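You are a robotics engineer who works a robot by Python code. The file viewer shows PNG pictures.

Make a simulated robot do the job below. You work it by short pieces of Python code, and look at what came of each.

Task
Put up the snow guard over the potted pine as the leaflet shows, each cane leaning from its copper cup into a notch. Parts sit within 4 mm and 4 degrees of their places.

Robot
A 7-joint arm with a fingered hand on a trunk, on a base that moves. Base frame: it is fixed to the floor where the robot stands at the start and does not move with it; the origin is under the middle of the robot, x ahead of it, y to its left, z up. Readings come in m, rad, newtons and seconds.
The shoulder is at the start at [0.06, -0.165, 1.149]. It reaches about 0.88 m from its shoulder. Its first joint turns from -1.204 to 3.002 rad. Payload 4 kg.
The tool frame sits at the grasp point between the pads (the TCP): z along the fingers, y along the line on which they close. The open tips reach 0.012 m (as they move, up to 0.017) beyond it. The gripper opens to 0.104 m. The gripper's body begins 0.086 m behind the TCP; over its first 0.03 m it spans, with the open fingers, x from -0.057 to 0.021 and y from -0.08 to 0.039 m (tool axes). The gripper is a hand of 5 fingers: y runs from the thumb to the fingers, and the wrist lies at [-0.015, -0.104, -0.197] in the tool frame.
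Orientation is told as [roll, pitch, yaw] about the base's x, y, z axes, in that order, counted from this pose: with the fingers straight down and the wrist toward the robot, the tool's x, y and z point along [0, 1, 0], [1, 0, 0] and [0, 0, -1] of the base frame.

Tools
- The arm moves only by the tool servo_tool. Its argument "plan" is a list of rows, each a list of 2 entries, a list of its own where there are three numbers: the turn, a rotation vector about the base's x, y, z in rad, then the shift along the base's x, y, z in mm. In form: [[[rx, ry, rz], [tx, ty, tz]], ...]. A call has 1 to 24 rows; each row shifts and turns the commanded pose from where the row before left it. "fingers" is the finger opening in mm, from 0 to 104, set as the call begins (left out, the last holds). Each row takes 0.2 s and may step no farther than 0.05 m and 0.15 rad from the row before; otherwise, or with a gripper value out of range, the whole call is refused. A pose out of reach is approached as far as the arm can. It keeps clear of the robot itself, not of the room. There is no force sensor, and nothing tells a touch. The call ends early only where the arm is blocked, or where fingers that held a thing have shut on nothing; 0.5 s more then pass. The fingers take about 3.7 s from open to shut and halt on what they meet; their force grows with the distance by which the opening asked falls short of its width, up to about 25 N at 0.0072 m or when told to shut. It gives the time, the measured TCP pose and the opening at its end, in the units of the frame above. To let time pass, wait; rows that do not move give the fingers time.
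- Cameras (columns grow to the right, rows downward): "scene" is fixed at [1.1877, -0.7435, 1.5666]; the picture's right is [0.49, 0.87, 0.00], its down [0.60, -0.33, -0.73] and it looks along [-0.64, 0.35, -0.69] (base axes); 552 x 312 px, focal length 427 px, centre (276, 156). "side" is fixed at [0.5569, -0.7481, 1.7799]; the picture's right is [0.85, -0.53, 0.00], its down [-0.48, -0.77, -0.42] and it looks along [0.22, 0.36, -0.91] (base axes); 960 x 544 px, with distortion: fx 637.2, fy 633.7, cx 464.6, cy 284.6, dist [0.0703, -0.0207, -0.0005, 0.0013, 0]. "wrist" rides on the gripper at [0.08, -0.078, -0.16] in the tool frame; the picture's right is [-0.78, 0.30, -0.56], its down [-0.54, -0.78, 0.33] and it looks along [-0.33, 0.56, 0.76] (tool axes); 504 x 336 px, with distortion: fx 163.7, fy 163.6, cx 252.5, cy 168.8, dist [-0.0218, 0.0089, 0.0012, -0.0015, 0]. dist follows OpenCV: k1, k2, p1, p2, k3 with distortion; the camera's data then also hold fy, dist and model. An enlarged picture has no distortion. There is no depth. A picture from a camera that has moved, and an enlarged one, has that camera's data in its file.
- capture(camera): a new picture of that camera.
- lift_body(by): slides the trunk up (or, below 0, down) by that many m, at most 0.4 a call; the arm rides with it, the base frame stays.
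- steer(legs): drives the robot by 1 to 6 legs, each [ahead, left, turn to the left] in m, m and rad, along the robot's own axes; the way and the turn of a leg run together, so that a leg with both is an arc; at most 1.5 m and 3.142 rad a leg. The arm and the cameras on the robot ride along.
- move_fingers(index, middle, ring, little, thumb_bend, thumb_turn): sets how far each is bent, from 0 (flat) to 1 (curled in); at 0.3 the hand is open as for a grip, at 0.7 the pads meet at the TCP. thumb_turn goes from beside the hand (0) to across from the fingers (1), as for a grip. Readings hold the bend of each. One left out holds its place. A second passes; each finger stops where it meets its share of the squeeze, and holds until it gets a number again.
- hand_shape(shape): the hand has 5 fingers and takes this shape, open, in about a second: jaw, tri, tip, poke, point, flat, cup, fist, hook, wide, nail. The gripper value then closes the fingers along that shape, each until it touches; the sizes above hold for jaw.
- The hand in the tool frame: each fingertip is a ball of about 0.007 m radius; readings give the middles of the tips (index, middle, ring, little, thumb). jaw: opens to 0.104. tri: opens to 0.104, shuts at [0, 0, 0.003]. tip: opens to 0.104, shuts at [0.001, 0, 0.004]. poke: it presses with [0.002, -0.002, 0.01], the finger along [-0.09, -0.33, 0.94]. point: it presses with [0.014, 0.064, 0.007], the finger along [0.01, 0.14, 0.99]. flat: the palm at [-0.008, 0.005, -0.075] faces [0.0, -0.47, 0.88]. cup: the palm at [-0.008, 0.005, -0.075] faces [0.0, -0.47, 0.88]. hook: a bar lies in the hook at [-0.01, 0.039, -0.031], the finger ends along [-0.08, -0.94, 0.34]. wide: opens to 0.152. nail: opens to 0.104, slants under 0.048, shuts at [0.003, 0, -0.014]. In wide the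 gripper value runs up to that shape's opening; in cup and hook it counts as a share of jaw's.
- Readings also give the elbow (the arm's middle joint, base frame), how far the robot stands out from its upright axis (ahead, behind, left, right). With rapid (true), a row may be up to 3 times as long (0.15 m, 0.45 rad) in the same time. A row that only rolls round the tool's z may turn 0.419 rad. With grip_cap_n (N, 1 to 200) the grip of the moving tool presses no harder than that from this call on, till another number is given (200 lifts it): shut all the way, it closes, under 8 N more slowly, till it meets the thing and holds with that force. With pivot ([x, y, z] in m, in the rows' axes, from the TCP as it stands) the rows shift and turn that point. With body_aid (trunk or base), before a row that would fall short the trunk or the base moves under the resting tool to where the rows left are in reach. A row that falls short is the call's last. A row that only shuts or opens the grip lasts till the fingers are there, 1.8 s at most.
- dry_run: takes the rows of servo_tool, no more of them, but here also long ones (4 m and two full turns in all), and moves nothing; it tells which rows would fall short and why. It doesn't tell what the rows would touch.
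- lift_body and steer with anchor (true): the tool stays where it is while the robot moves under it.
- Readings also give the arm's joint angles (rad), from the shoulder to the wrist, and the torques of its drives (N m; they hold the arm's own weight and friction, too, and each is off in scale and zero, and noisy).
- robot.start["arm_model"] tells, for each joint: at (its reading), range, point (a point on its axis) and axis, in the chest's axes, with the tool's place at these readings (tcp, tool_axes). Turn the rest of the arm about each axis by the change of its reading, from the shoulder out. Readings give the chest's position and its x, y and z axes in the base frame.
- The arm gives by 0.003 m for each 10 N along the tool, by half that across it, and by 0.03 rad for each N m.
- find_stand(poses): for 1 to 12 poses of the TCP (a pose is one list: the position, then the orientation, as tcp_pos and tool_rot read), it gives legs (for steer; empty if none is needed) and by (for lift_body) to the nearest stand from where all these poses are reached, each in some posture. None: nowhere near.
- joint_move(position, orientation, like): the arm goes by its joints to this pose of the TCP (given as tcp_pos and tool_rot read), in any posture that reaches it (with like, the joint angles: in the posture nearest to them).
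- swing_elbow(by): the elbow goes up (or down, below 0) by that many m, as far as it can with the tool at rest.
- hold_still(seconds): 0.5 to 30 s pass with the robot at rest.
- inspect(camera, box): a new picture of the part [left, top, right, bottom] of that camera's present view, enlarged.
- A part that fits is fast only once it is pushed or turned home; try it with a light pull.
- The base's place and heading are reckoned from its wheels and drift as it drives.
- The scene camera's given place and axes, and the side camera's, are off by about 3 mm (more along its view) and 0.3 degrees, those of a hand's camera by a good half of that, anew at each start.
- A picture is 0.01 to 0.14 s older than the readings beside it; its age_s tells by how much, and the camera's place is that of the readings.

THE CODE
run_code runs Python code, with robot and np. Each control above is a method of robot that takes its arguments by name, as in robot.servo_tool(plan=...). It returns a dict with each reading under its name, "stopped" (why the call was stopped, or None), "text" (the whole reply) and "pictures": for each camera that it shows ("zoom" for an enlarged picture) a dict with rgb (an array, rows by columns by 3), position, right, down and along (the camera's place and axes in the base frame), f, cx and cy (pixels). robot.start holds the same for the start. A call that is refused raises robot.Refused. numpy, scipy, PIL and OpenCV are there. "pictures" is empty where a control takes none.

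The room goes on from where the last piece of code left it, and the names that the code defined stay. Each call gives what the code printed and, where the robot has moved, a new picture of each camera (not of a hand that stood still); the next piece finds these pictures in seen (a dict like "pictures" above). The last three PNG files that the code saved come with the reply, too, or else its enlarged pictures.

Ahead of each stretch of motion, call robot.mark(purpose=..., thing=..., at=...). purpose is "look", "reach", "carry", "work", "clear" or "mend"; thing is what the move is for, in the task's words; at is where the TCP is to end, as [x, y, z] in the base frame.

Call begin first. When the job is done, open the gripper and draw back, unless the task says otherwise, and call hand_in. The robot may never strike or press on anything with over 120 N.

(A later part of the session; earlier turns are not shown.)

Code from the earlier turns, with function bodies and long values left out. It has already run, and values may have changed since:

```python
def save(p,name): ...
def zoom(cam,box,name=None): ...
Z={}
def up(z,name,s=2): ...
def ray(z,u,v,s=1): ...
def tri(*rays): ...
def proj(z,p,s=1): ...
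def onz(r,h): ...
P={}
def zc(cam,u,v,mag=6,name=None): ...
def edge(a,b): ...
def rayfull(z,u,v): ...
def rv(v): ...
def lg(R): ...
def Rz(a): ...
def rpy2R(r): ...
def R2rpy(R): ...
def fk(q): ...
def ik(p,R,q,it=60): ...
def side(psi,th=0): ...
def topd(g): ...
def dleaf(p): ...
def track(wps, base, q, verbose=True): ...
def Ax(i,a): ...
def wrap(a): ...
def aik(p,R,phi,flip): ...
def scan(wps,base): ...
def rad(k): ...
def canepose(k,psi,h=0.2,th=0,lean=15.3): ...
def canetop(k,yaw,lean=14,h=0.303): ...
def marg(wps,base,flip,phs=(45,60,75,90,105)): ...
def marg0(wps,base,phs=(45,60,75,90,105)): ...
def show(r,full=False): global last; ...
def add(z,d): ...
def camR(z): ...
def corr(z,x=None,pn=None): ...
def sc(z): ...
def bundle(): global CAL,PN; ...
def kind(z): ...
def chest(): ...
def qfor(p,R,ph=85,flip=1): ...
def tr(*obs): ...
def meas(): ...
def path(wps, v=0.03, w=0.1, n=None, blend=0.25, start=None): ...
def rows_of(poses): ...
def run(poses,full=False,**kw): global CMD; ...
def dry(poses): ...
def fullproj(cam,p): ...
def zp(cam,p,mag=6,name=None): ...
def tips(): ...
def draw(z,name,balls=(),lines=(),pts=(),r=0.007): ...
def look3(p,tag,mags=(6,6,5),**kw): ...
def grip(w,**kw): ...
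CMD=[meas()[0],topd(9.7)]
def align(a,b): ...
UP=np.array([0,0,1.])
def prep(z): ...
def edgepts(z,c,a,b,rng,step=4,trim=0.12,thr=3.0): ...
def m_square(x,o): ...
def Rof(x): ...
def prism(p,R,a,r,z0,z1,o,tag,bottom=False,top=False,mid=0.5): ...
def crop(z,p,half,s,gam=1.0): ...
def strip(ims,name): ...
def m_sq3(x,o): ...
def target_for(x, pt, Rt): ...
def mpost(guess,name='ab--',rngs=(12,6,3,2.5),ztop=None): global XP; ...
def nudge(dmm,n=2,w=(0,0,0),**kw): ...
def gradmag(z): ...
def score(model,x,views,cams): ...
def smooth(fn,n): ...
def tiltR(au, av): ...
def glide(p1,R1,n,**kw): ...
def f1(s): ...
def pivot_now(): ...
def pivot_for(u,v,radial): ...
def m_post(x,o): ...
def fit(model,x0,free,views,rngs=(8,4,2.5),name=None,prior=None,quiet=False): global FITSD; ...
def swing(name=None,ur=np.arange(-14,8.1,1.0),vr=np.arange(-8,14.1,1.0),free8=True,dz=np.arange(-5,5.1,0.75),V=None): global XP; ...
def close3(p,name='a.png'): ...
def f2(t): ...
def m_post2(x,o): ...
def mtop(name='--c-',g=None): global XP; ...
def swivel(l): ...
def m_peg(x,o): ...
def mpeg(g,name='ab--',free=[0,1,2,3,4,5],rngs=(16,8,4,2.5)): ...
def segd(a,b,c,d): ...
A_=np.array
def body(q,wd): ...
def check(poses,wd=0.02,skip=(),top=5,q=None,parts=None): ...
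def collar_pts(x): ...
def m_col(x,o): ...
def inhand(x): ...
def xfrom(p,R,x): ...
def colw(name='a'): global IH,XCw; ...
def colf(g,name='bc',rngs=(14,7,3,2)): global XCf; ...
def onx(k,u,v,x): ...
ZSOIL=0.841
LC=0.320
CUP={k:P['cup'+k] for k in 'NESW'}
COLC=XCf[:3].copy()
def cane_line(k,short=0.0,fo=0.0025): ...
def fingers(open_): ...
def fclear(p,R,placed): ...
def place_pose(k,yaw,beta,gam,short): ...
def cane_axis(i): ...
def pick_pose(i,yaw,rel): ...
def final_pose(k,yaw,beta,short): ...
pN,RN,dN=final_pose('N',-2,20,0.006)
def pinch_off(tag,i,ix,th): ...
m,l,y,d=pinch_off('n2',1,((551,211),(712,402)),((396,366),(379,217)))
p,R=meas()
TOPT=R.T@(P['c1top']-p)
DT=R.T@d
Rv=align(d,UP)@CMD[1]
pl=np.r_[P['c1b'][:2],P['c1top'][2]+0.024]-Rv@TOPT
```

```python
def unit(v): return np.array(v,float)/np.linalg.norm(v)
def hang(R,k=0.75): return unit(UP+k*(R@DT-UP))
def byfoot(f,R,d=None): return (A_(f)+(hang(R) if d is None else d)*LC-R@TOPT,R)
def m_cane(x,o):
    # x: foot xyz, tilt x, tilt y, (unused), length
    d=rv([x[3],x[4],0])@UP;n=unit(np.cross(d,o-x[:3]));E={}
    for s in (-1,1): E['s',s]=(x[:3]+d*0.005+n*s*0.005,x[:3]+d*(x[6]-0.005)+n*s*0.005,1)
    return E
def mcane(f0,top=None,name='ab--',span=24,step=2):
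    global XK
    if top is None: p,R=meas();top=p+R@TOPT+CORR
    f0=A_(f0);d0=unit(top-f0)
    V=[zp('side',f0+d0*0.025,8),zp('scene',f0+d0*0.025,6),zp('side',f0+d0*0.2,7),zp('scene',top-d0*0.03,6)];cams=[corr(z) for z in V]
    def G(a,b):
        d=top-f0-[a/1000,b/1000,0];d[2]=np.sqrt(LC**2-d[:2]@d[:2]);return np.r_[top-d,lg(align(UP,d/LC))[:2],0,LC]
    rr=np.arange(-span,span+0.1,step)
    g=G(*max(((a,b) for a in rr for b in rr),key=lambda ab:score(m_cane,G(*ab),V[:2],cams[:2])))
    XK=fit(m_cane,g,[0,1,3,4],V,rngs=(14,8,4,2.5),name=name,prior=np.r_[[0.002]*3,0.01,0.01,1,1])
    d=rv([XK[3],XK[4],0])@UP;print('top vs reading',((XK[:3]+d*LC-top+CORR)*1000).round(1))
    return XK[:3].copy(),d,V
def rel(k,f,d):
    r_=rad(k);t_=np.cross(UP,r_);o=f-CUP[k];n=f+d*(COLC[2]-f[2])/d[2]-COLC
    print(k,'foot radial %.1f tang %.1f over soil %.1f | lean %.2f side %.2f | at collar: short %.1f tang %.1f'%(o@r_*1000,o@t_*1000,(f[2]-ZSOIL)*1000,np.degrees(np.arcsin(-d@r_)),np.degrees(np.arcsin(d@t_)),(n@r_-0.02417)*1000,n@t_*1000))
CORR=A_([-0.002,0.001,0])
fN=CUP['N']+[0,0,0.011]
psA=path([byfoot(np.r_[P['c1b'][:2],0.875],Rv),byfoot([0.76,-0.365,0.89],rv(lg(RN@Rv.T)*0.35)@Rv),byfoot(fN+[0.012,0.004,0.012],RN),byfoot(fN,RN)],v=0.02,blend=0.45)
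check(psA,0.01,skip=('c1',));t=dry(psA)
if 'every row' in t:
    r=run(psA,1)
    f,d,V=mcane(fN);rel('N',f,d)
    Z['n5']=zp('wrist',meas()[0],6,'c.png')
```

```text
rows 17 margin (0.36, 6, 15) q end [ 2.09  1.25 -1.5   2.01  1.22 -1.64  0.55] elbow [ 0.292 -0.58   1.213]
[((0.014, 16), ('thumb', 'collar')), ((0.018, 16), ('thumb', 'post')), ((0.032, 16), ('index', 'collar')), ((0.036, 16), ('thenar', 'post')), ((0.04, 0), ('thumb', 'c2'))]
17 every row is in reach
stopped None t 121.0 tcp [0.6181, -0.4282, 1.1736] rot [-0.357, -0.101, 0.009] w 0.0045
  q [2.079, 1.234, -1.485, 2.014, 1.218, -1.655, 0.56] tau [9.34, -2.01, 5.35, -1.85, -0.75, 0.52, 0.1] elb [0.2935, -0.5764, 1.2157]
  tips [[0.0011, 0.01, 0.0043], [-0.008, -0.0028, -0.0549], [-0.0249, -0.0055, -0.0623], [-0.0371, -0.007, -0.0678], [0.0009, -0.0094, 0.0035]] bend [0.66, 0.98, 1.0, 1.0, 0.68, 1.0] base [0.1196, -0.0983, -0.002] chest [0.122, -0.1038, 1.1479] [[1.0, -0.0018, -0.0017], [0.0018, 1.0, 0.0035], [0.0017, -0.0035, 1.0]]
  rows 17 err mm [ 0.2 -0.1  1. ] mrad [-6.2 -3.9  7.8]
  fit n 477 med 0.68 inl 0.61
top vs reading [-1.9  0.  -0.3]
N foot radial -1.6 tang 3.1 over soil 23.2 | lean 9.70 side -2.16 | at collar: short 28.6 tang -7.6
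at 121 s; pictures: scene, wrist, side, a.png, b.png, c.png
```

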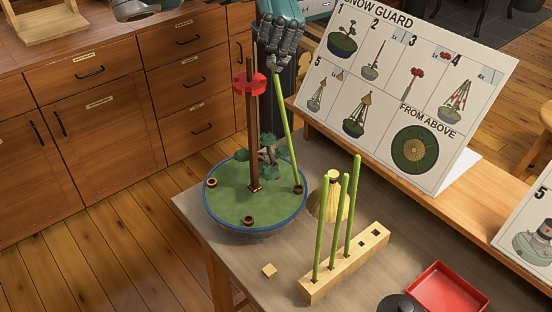

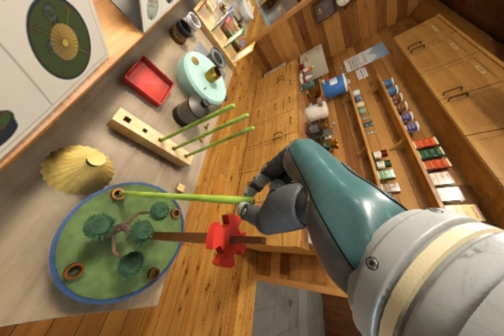

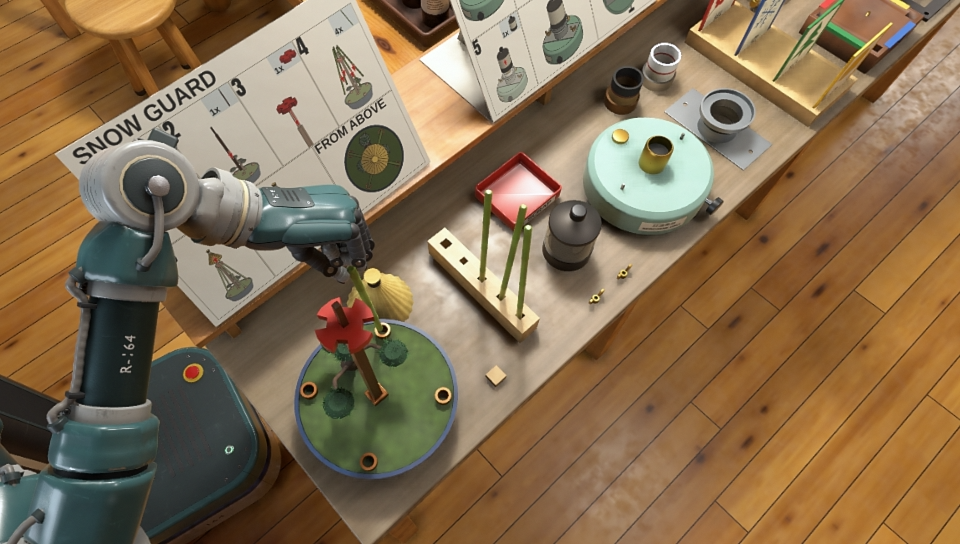

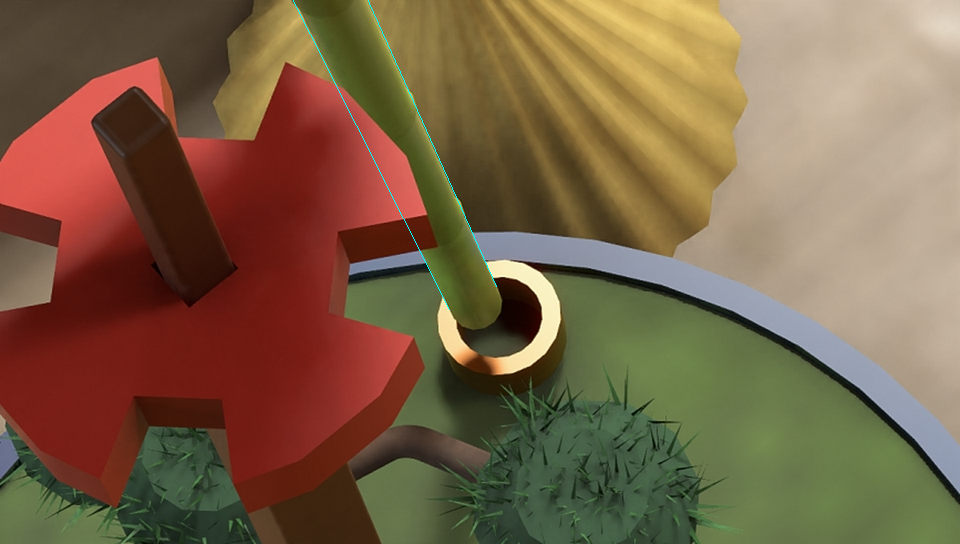

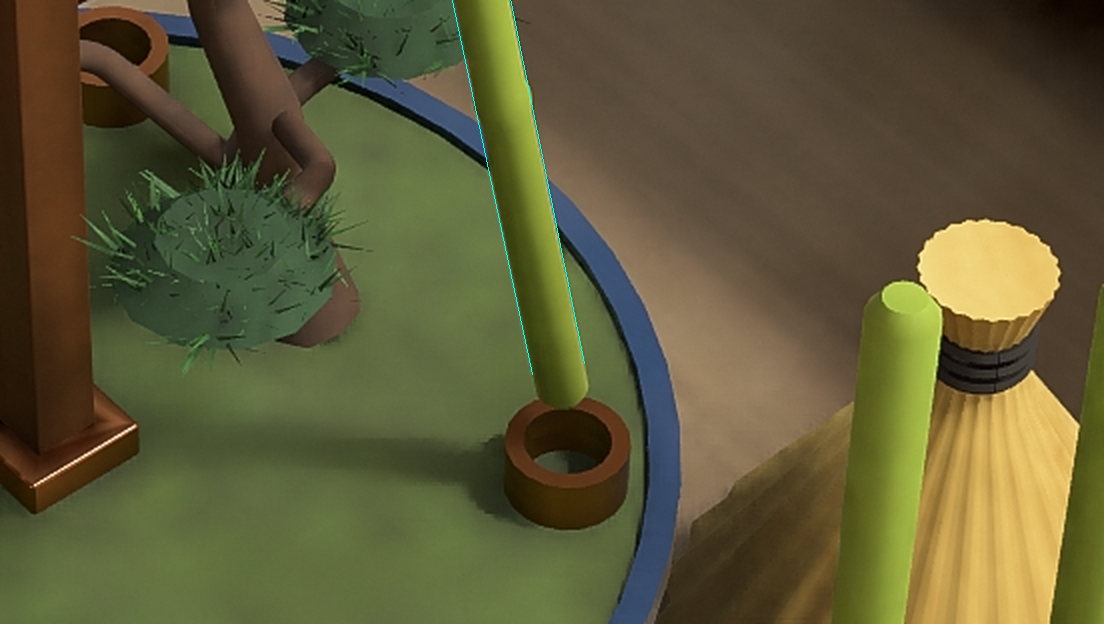

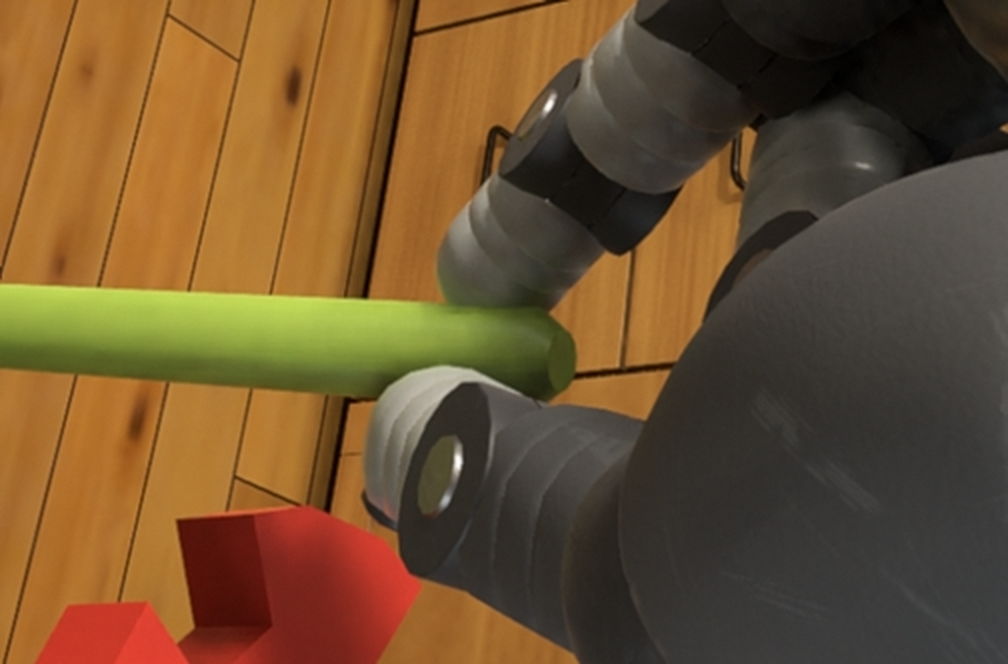

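```python
CORR=A_([-0.0035,0.001,0])
for dt in (0.6,0.5):
    last=robot.hold_still(seconds=dt);f,d,V=mcane(f,span=10,name=None);rel('N',f,d)
def ring(c,d,r,n=24):
    a=unit(np.cross(d,[1,0,0]));b=np.cross(d,a);q=[c+r*(a*np.cos(t)+b*np.sin(t)) for t in np.linspace(0,2*np.pi,n+1)];return list(zip(q[:-1:2],q[1::2]))
draw(zp('scene',f,14),'a.png',lines=ring(f,d,0.003)+ring(f+d*0.003,d,0.005))
draw(zp('scene',f+d*LC,14),'b.png',lines=ring(f+d*LC,d,0.003)+ring(f+d*(LC-0.003),d,0.005))
draw(zp('side',f+d*LC,14),'c.png',lines=ring(f+d*LC,d,0.003)+ring(f+d*(LC-0.003),d,0.005))
```

```text
fit n 525 med 0.6 inl 0.67
top vs reading [-2.1  0.2 -0. ]
N foot radial 0.4 tang -3.2 over soil 23.8 | lean 10.13 side -0.91 | at collar: short 28.7 tang -8.0
  fit n 486 med 0.64 inl 0.62
top vs reading [-2.   0.1 -0. ]
N foot radial -0.7 tang -1.3 over soil 23.6 | lean 9.92 side -1.30 | at collar: short 28.6 tang -7.9
at 122 s; pictures: scene, wrist, side, a.png, b.png, c.png
```

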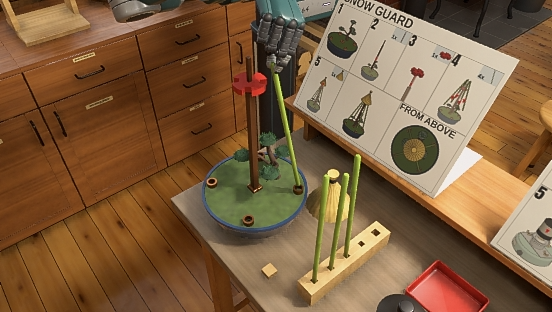

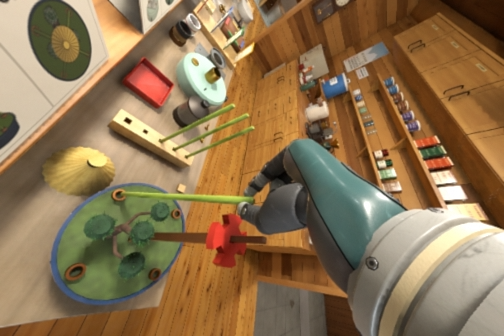

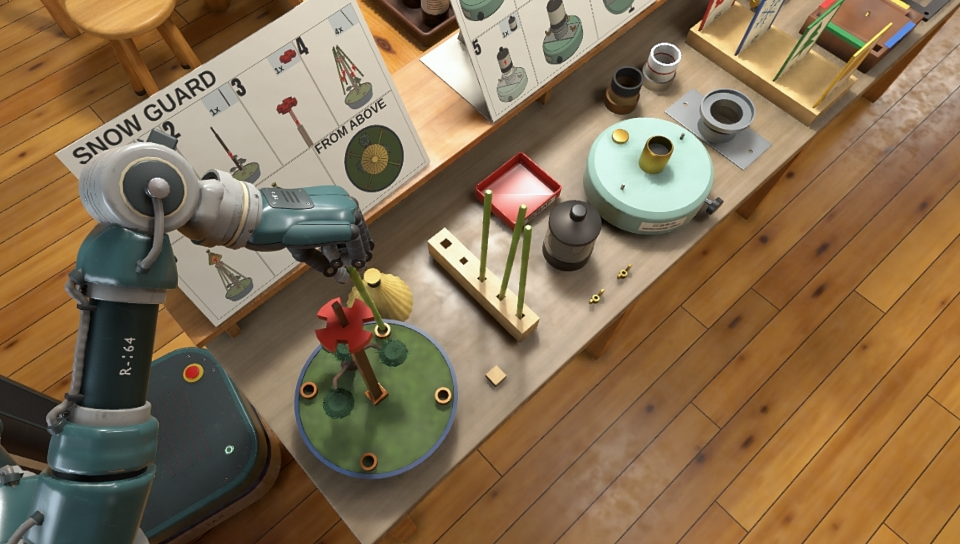

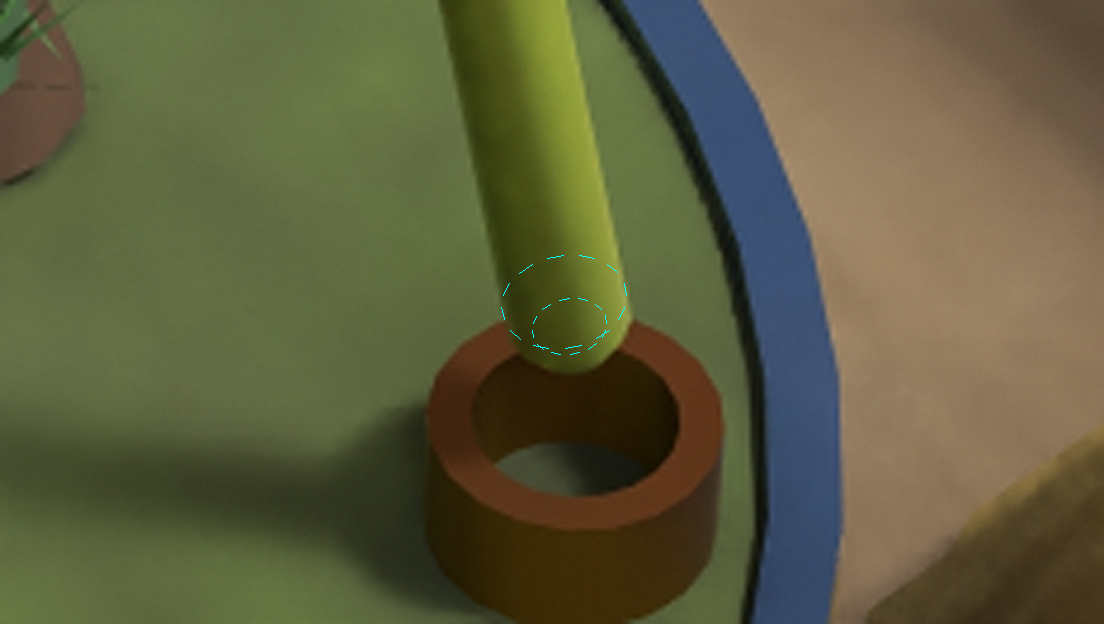

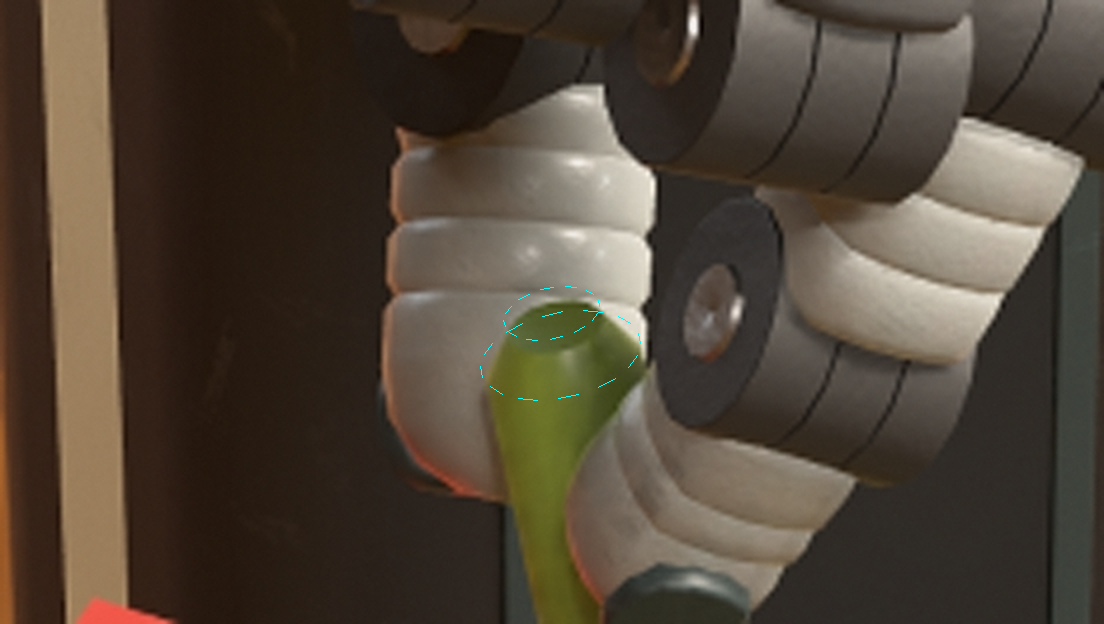

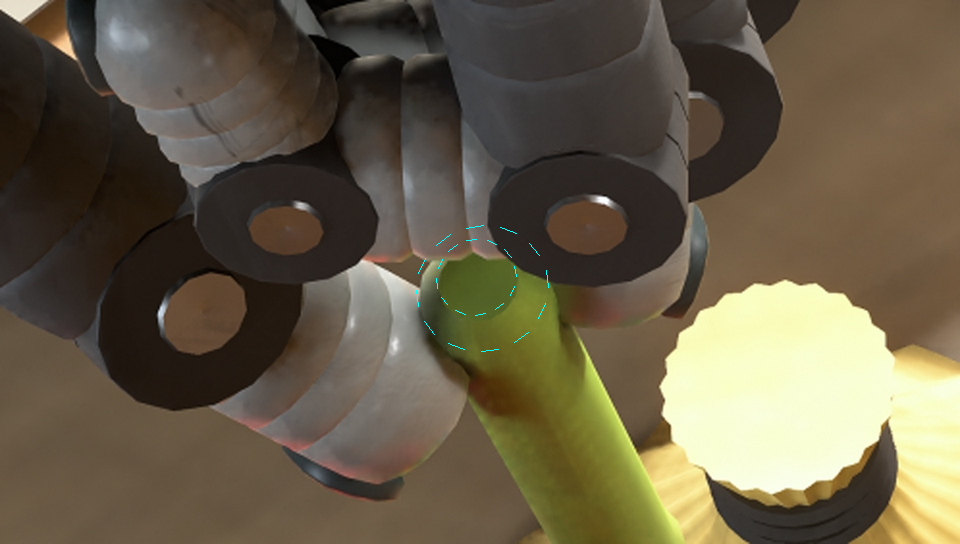

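```python
LC=0.321;CORR=A_([-0.002,0.0002,-0.0009])
r=glide(CMD[0]+rad('N')*0.003+np.cross(UP,rad('N'))*0.0005+[0,0,-0.0213],CMD[1],7)
f,d,V=mcane(np.r_[CUP['N'][:2],ZSOIL],span=10);rel('N',f,d)
Z['n6']=zp('wrist',meas()[0],6,'c.png')
```

```text
stopped None t 124.0 tcp [0.6176, -0.4258, 1.1508] rot [-0.35, -0.103, 0.006] w 0.0056
  q [2.035, 1.262, -1.496, 2.058, 1.189, -1.616, 0.595] tau [9.76, -1.5, 5.68, -1.67, -0.72, 0.59, 0.04] elb [0.2869, -0.583, 1.2055]
  rows 7 err mm [-1.6 -0.4 -0.5] mrad [ 0.8 -5.9  5.5]
  fit n 444 med 0.53 inl 0.73
top vs reading [-1.2 -0.1 -0.9]
N foot radial 0.7 tang 3.3 over soil -1.3 | lean 9.74 side -1.98 | at collar: short 26.5 tang -7.4
at 124 s; pictures: scene, wrist, side, a.png, b.png, c.png
```

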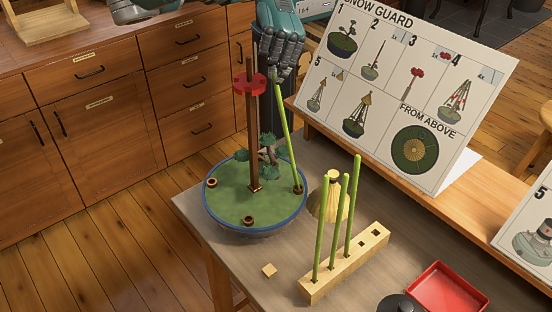

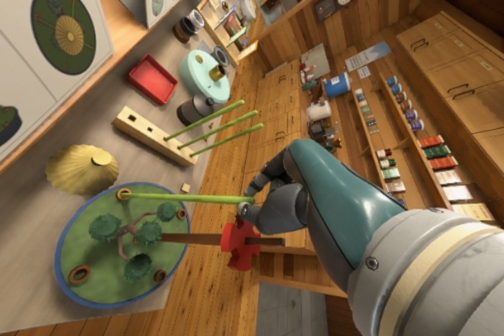

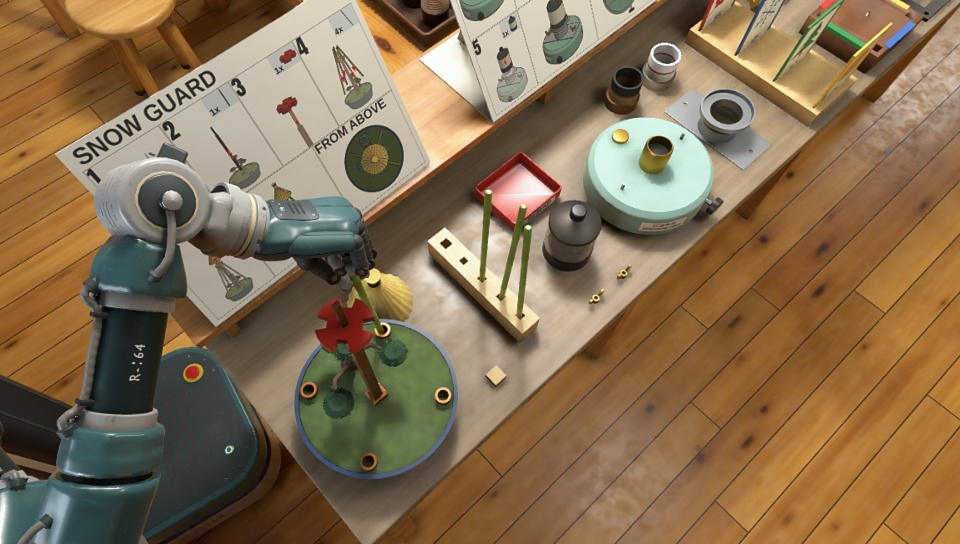

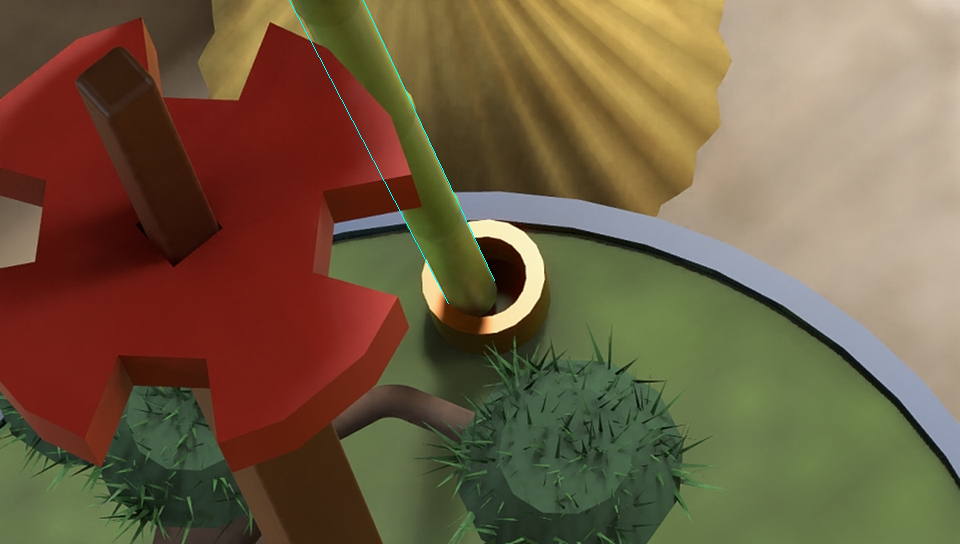

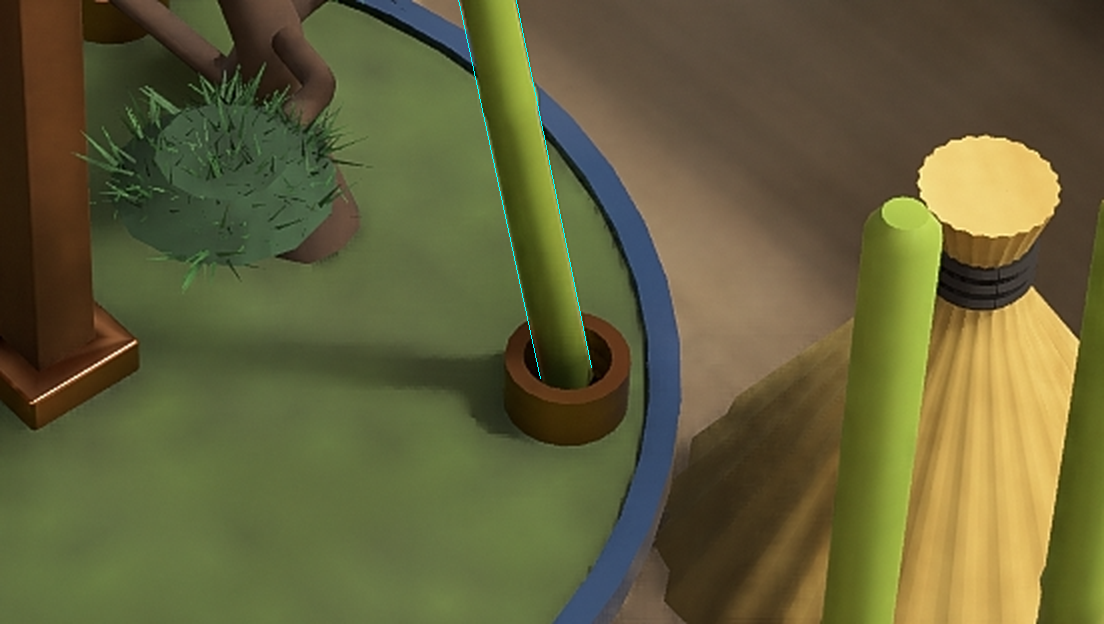

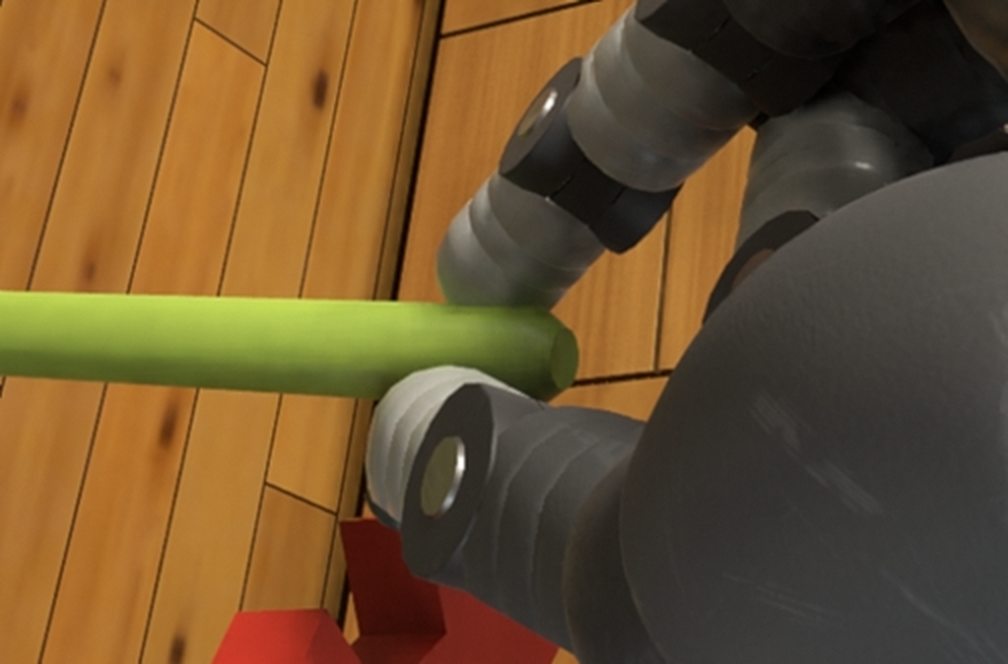

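```python
def tang(k): return np.cross(UP,rad(k))
def sphere_top(ft,xy,D):
    o=A_(xy)[:2]-ft[:2];return np.r_[xy[:2],ft[2]+np.sqrt(D*D-o@o)]
top0=f+d*LC;ft=np.r_[CUP['N'][:2],f[2]]+rad('N')*0.004;c0=CMD[0]-top0
sh_=rad('N')*0.015-tang('N')*0.002
ps_=[(sphere_top(ft,top0+sh_*a,LC+b)+c0,CMD[1]) for a,b in [(0.1,0.002),(0.35,0.003),(0.65,0.003),(0.9,0.003),(1,0.0025),(1,0.0015),(1,0.0005),(1,0)]]
r=run(ps_)
f,d,V=mcane(ft,span=8);rel('N',f,d)
Z['n6']=zp('wrist',meas()[0],6,'c.png')
```

```text
stopped None t 125.8 tcp [0.6305, -0.4133, 1.1531] rot [-0.351, -0.102, 0.007] w 0.0056
  q [2.026, 1.21, -1.494, 2.03, 1.182, -1.623, 0.618] tau [9.62, -1.17, 5.44, -1.68, -0.83, 0.62, 0.09] elb [0.3021, -0.5763, 1.2112]
  rows 8 err mm [ 1.1  0.9 -0.1] mrad [-0.2 -4.9  6.4]
  fit n 575 med 0.96 inl 0.41
top vs reading [-2.4  0.  -1. ]
N foot radial 4.7 tang 0.1 over soil -1.0 | lean 7.38 side -1.85 | at collar: short 42.9 tang -9.9
at 126 s; pictures: scene, wrist, side, a.png, b.png, c.png
```

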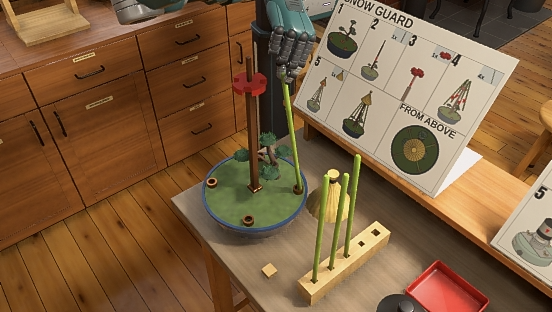

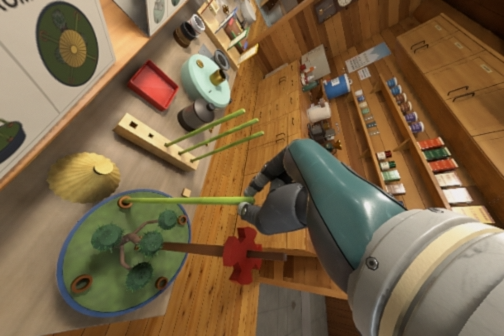

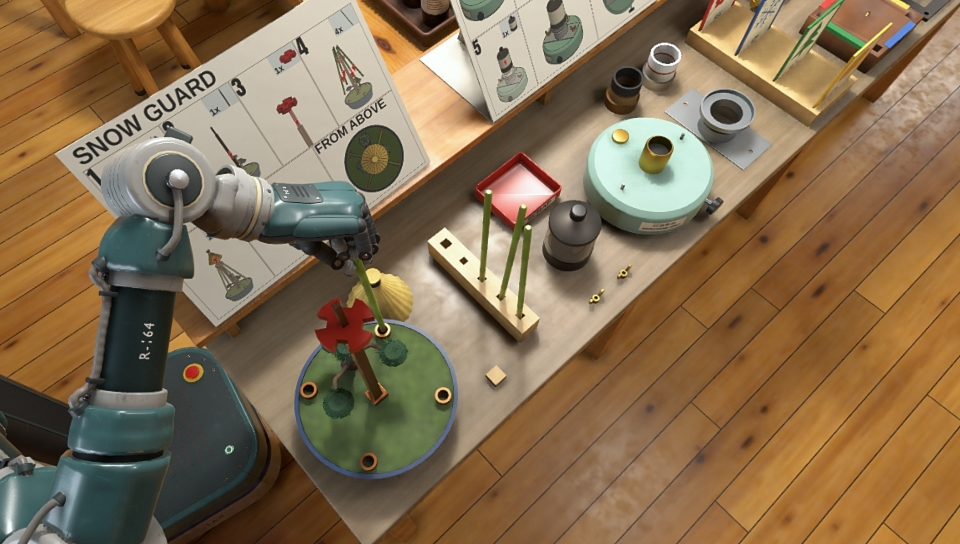

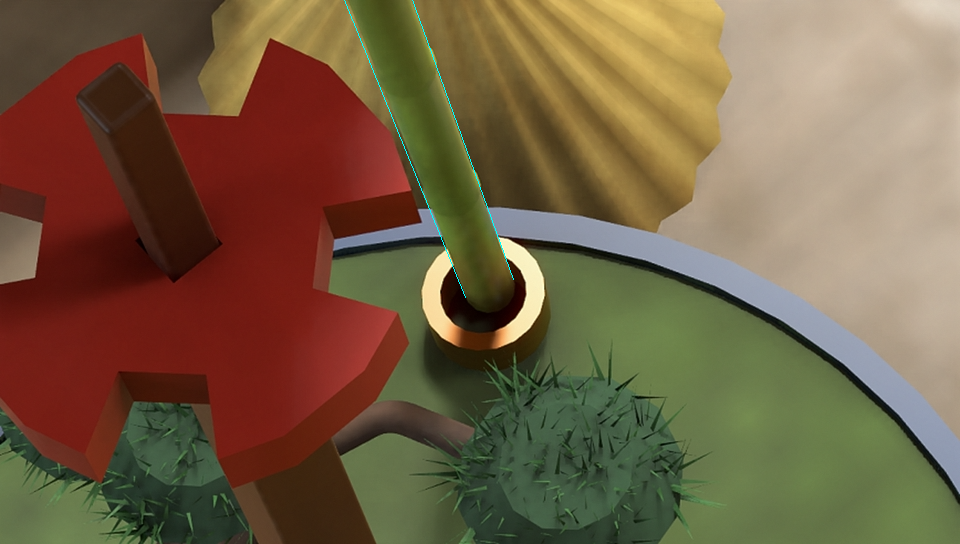

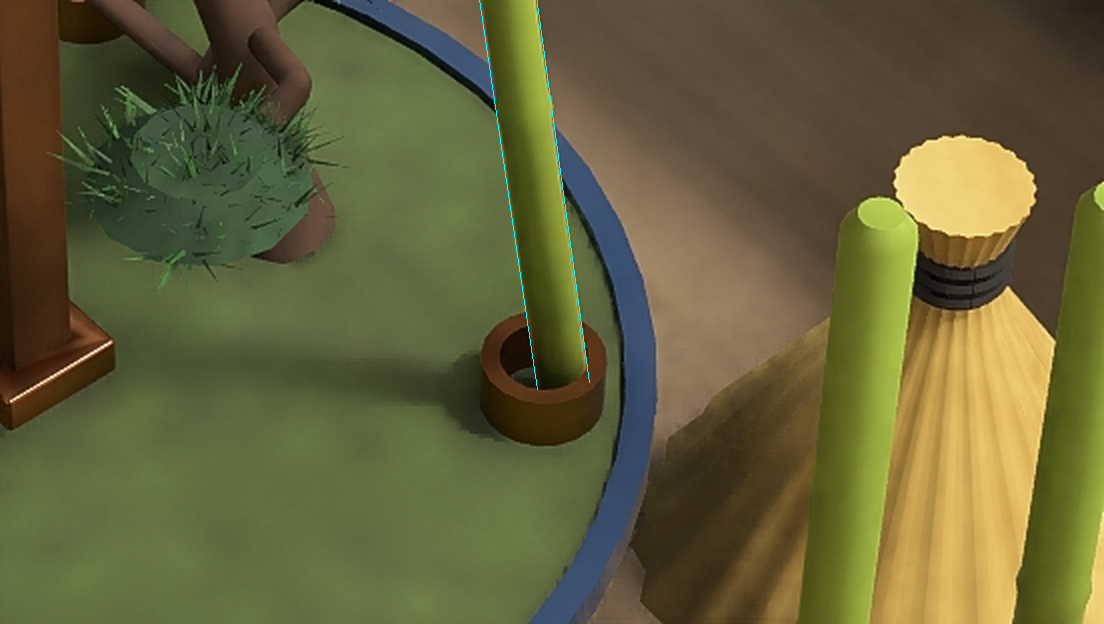

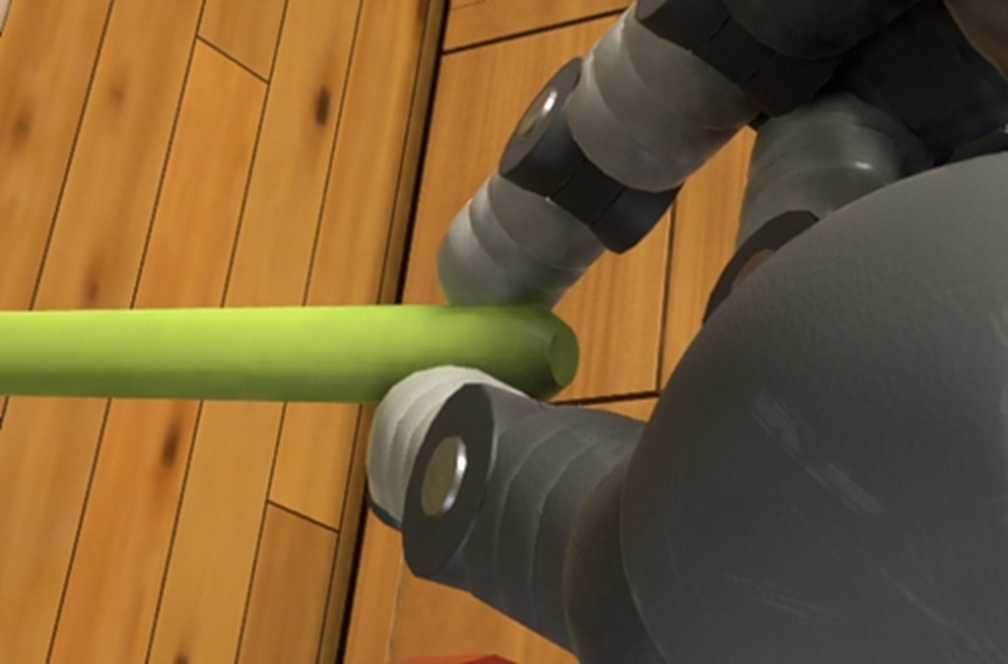

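```python
import inspect as _i
top0=f+d*LC;c0=CMD[0]-top0
print(top0,c0,meas()[0],last.get('opening'),[k for k in last.keys()])
fN,dN=cane_line('N',0.006,0.004)
n=COLC+rad('N')*(0.02417+0.006);dd=unit(n-f);top1=f+dd*LC
print(top1,top1-top0)
look3(COLC+[0.02,0.02,0.01],'n0',mags=(5,4,3))
```

```text
[ 0.6273 -0.4148  1.1581] [ 0.0021  0.0006 -0.005 ] [ 0.6305 -0.4133  1.1531] None ['stopped', 'text', 'time', 'tcp_pos', 'tool_rot', 'grip_width', 'shape', 'bend', 'fingertips', 'joint angles', 'joint torques', 'elbow', "joints allow a turn about the tool's z of", 'trunk travel left (down, up)', 'robot x, y, heading', 'stands out', 'chest position', 'chest axes', 'pictures']
[ 0.5966 -0.4402  1.151 ] [-0.0306 -0.0254 -0.0072]
at 126 s; pictures: a.png, b.png, c.png
```

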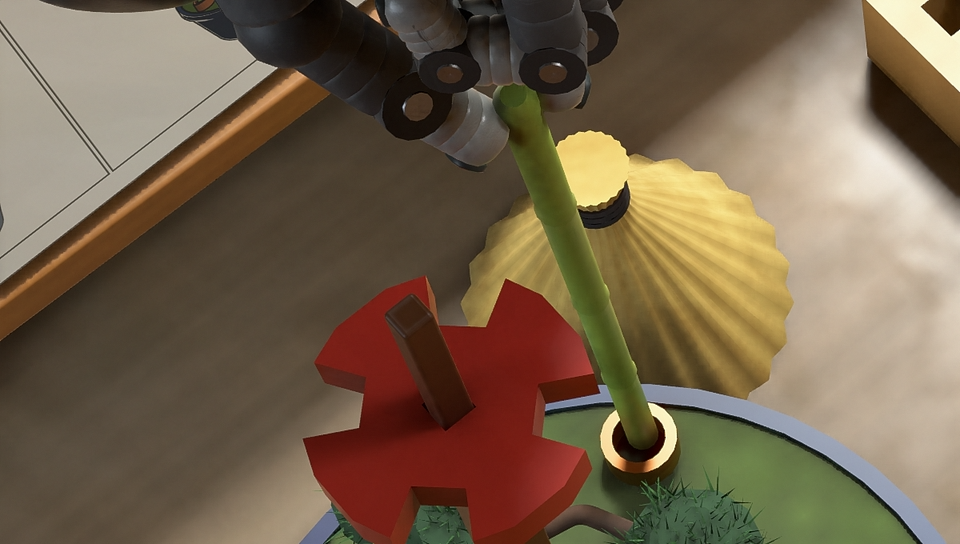

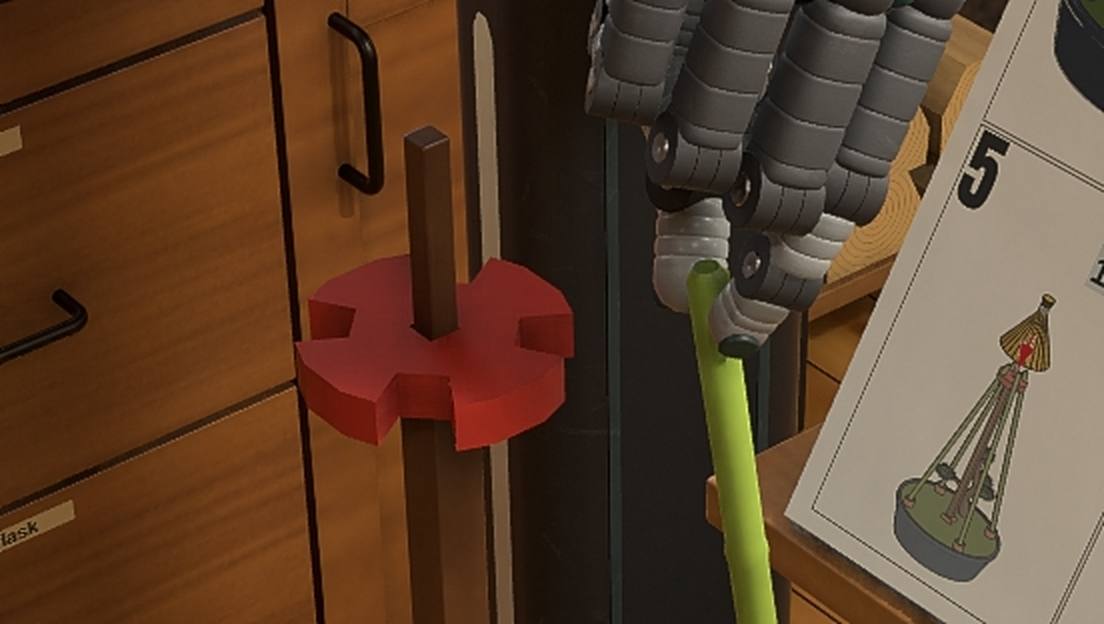

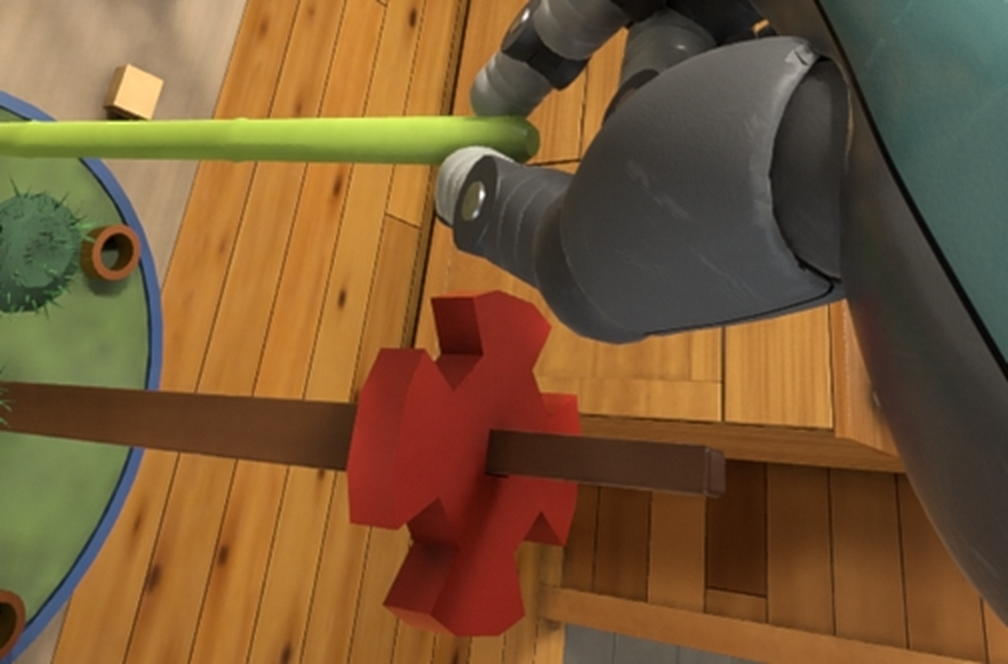

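```python
def lean_top(k,f,short,tg=0.0,D=LC):
    n=COLC+rad(k)*(0.02417+short)+np.cross(UP,rad(k))*tg;return f+unit(n-f)*D
for s in (0.03,0.02,0.012,0.006,0.002): print(s,lean_top('N',f,s)+c0)
print(last['fingertips'],last['grip_width'])
```

```text
0.03 [ 0.6128 -0.4193  1.1513]
0.02 [ 0.6068 -0.4279  1.1493]
0.012 [ 0.6022 -0.4346  1.1475]
0.006 [ 0.5988 -0.4396  1.146 ]
0.002 [ 0.5965 -0.4429  1.1449]
[[0.0011, 0.01, 0.0043], [-0.008, -0.0028, -0.0549], [-0.0249, -0.0055, -0.0623], [-0.0371, -0.007, -0.0678], [0.0001, -0.0103, 0.0026]] 0.0056
at 126 s; pictures: none, as the robot has not moved
```

```python
R=CMD[1].copy()
wps=[(lean_top('N',f,0.03,-0.002)+c0,R),(lean_top('N',f,0.02)+c0,R),(lean_top('N',f,0.009)+c0,R)]
ps=path(wps,v=0.007);print(len(ps))
robot.mark(purpose='carry',thing='cane',at=list(map(float,wps[-1][0])))
run(ps,1)
f,d,V=mcane(f,span=6);rel('N',f,d)
look3(COLC+[0.01,0.01,0.01],'n1',mags=(6,6,3))
```

```text
8
stopped None t 127.6 tcp [0.6, -0.4348, 1.1472] rot [-0.349, -0.103, 0.005] w 0.0057
  q [2.026, 1.325, -1.47, 2.108, 1.199, -1.623, 0.579] tau [7.55, -1.6, 5.11, -1.62, -0.73, 0.66, 0.02] elb [0.2685, -0.5903, 1.1953]
  tips [[0.0011, 0.01, 0.0043], [-0.008, -0.0028, -0.0549], [-0.0249, -0.0055, -0.0623], [-0.0371, -0.007, -0.0678], [0.0001, -0.0103, 0.0026]] bend [0.67, 0.98, 1.0, 1.0, 0.68, 1.0] base [0.1196, -0.0983, -0.002] chest [0.1218, -0.1039, 1.1479] [[1.0, -0.0018, -0.0015], [0.0018, 1.0, 0.0036], [0.0015, -0.0036, 1.0]]
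  rows 8 err mm [-0.5  2.3  0.5] mrad [ 1.8 -5.9  4.6]
  fit n 382 med 0.52 inl 0.72
top vs reading [-2.1 -1.6 -1.5]
N foot radial 1.6 tang 3.0 over soil -1.5 | lean 13.40 side -0.29 | at collar: short 8.0 tang 1.0
at 128 s; pictures: scene, wrist, side, a.png, b.png, c.png
```

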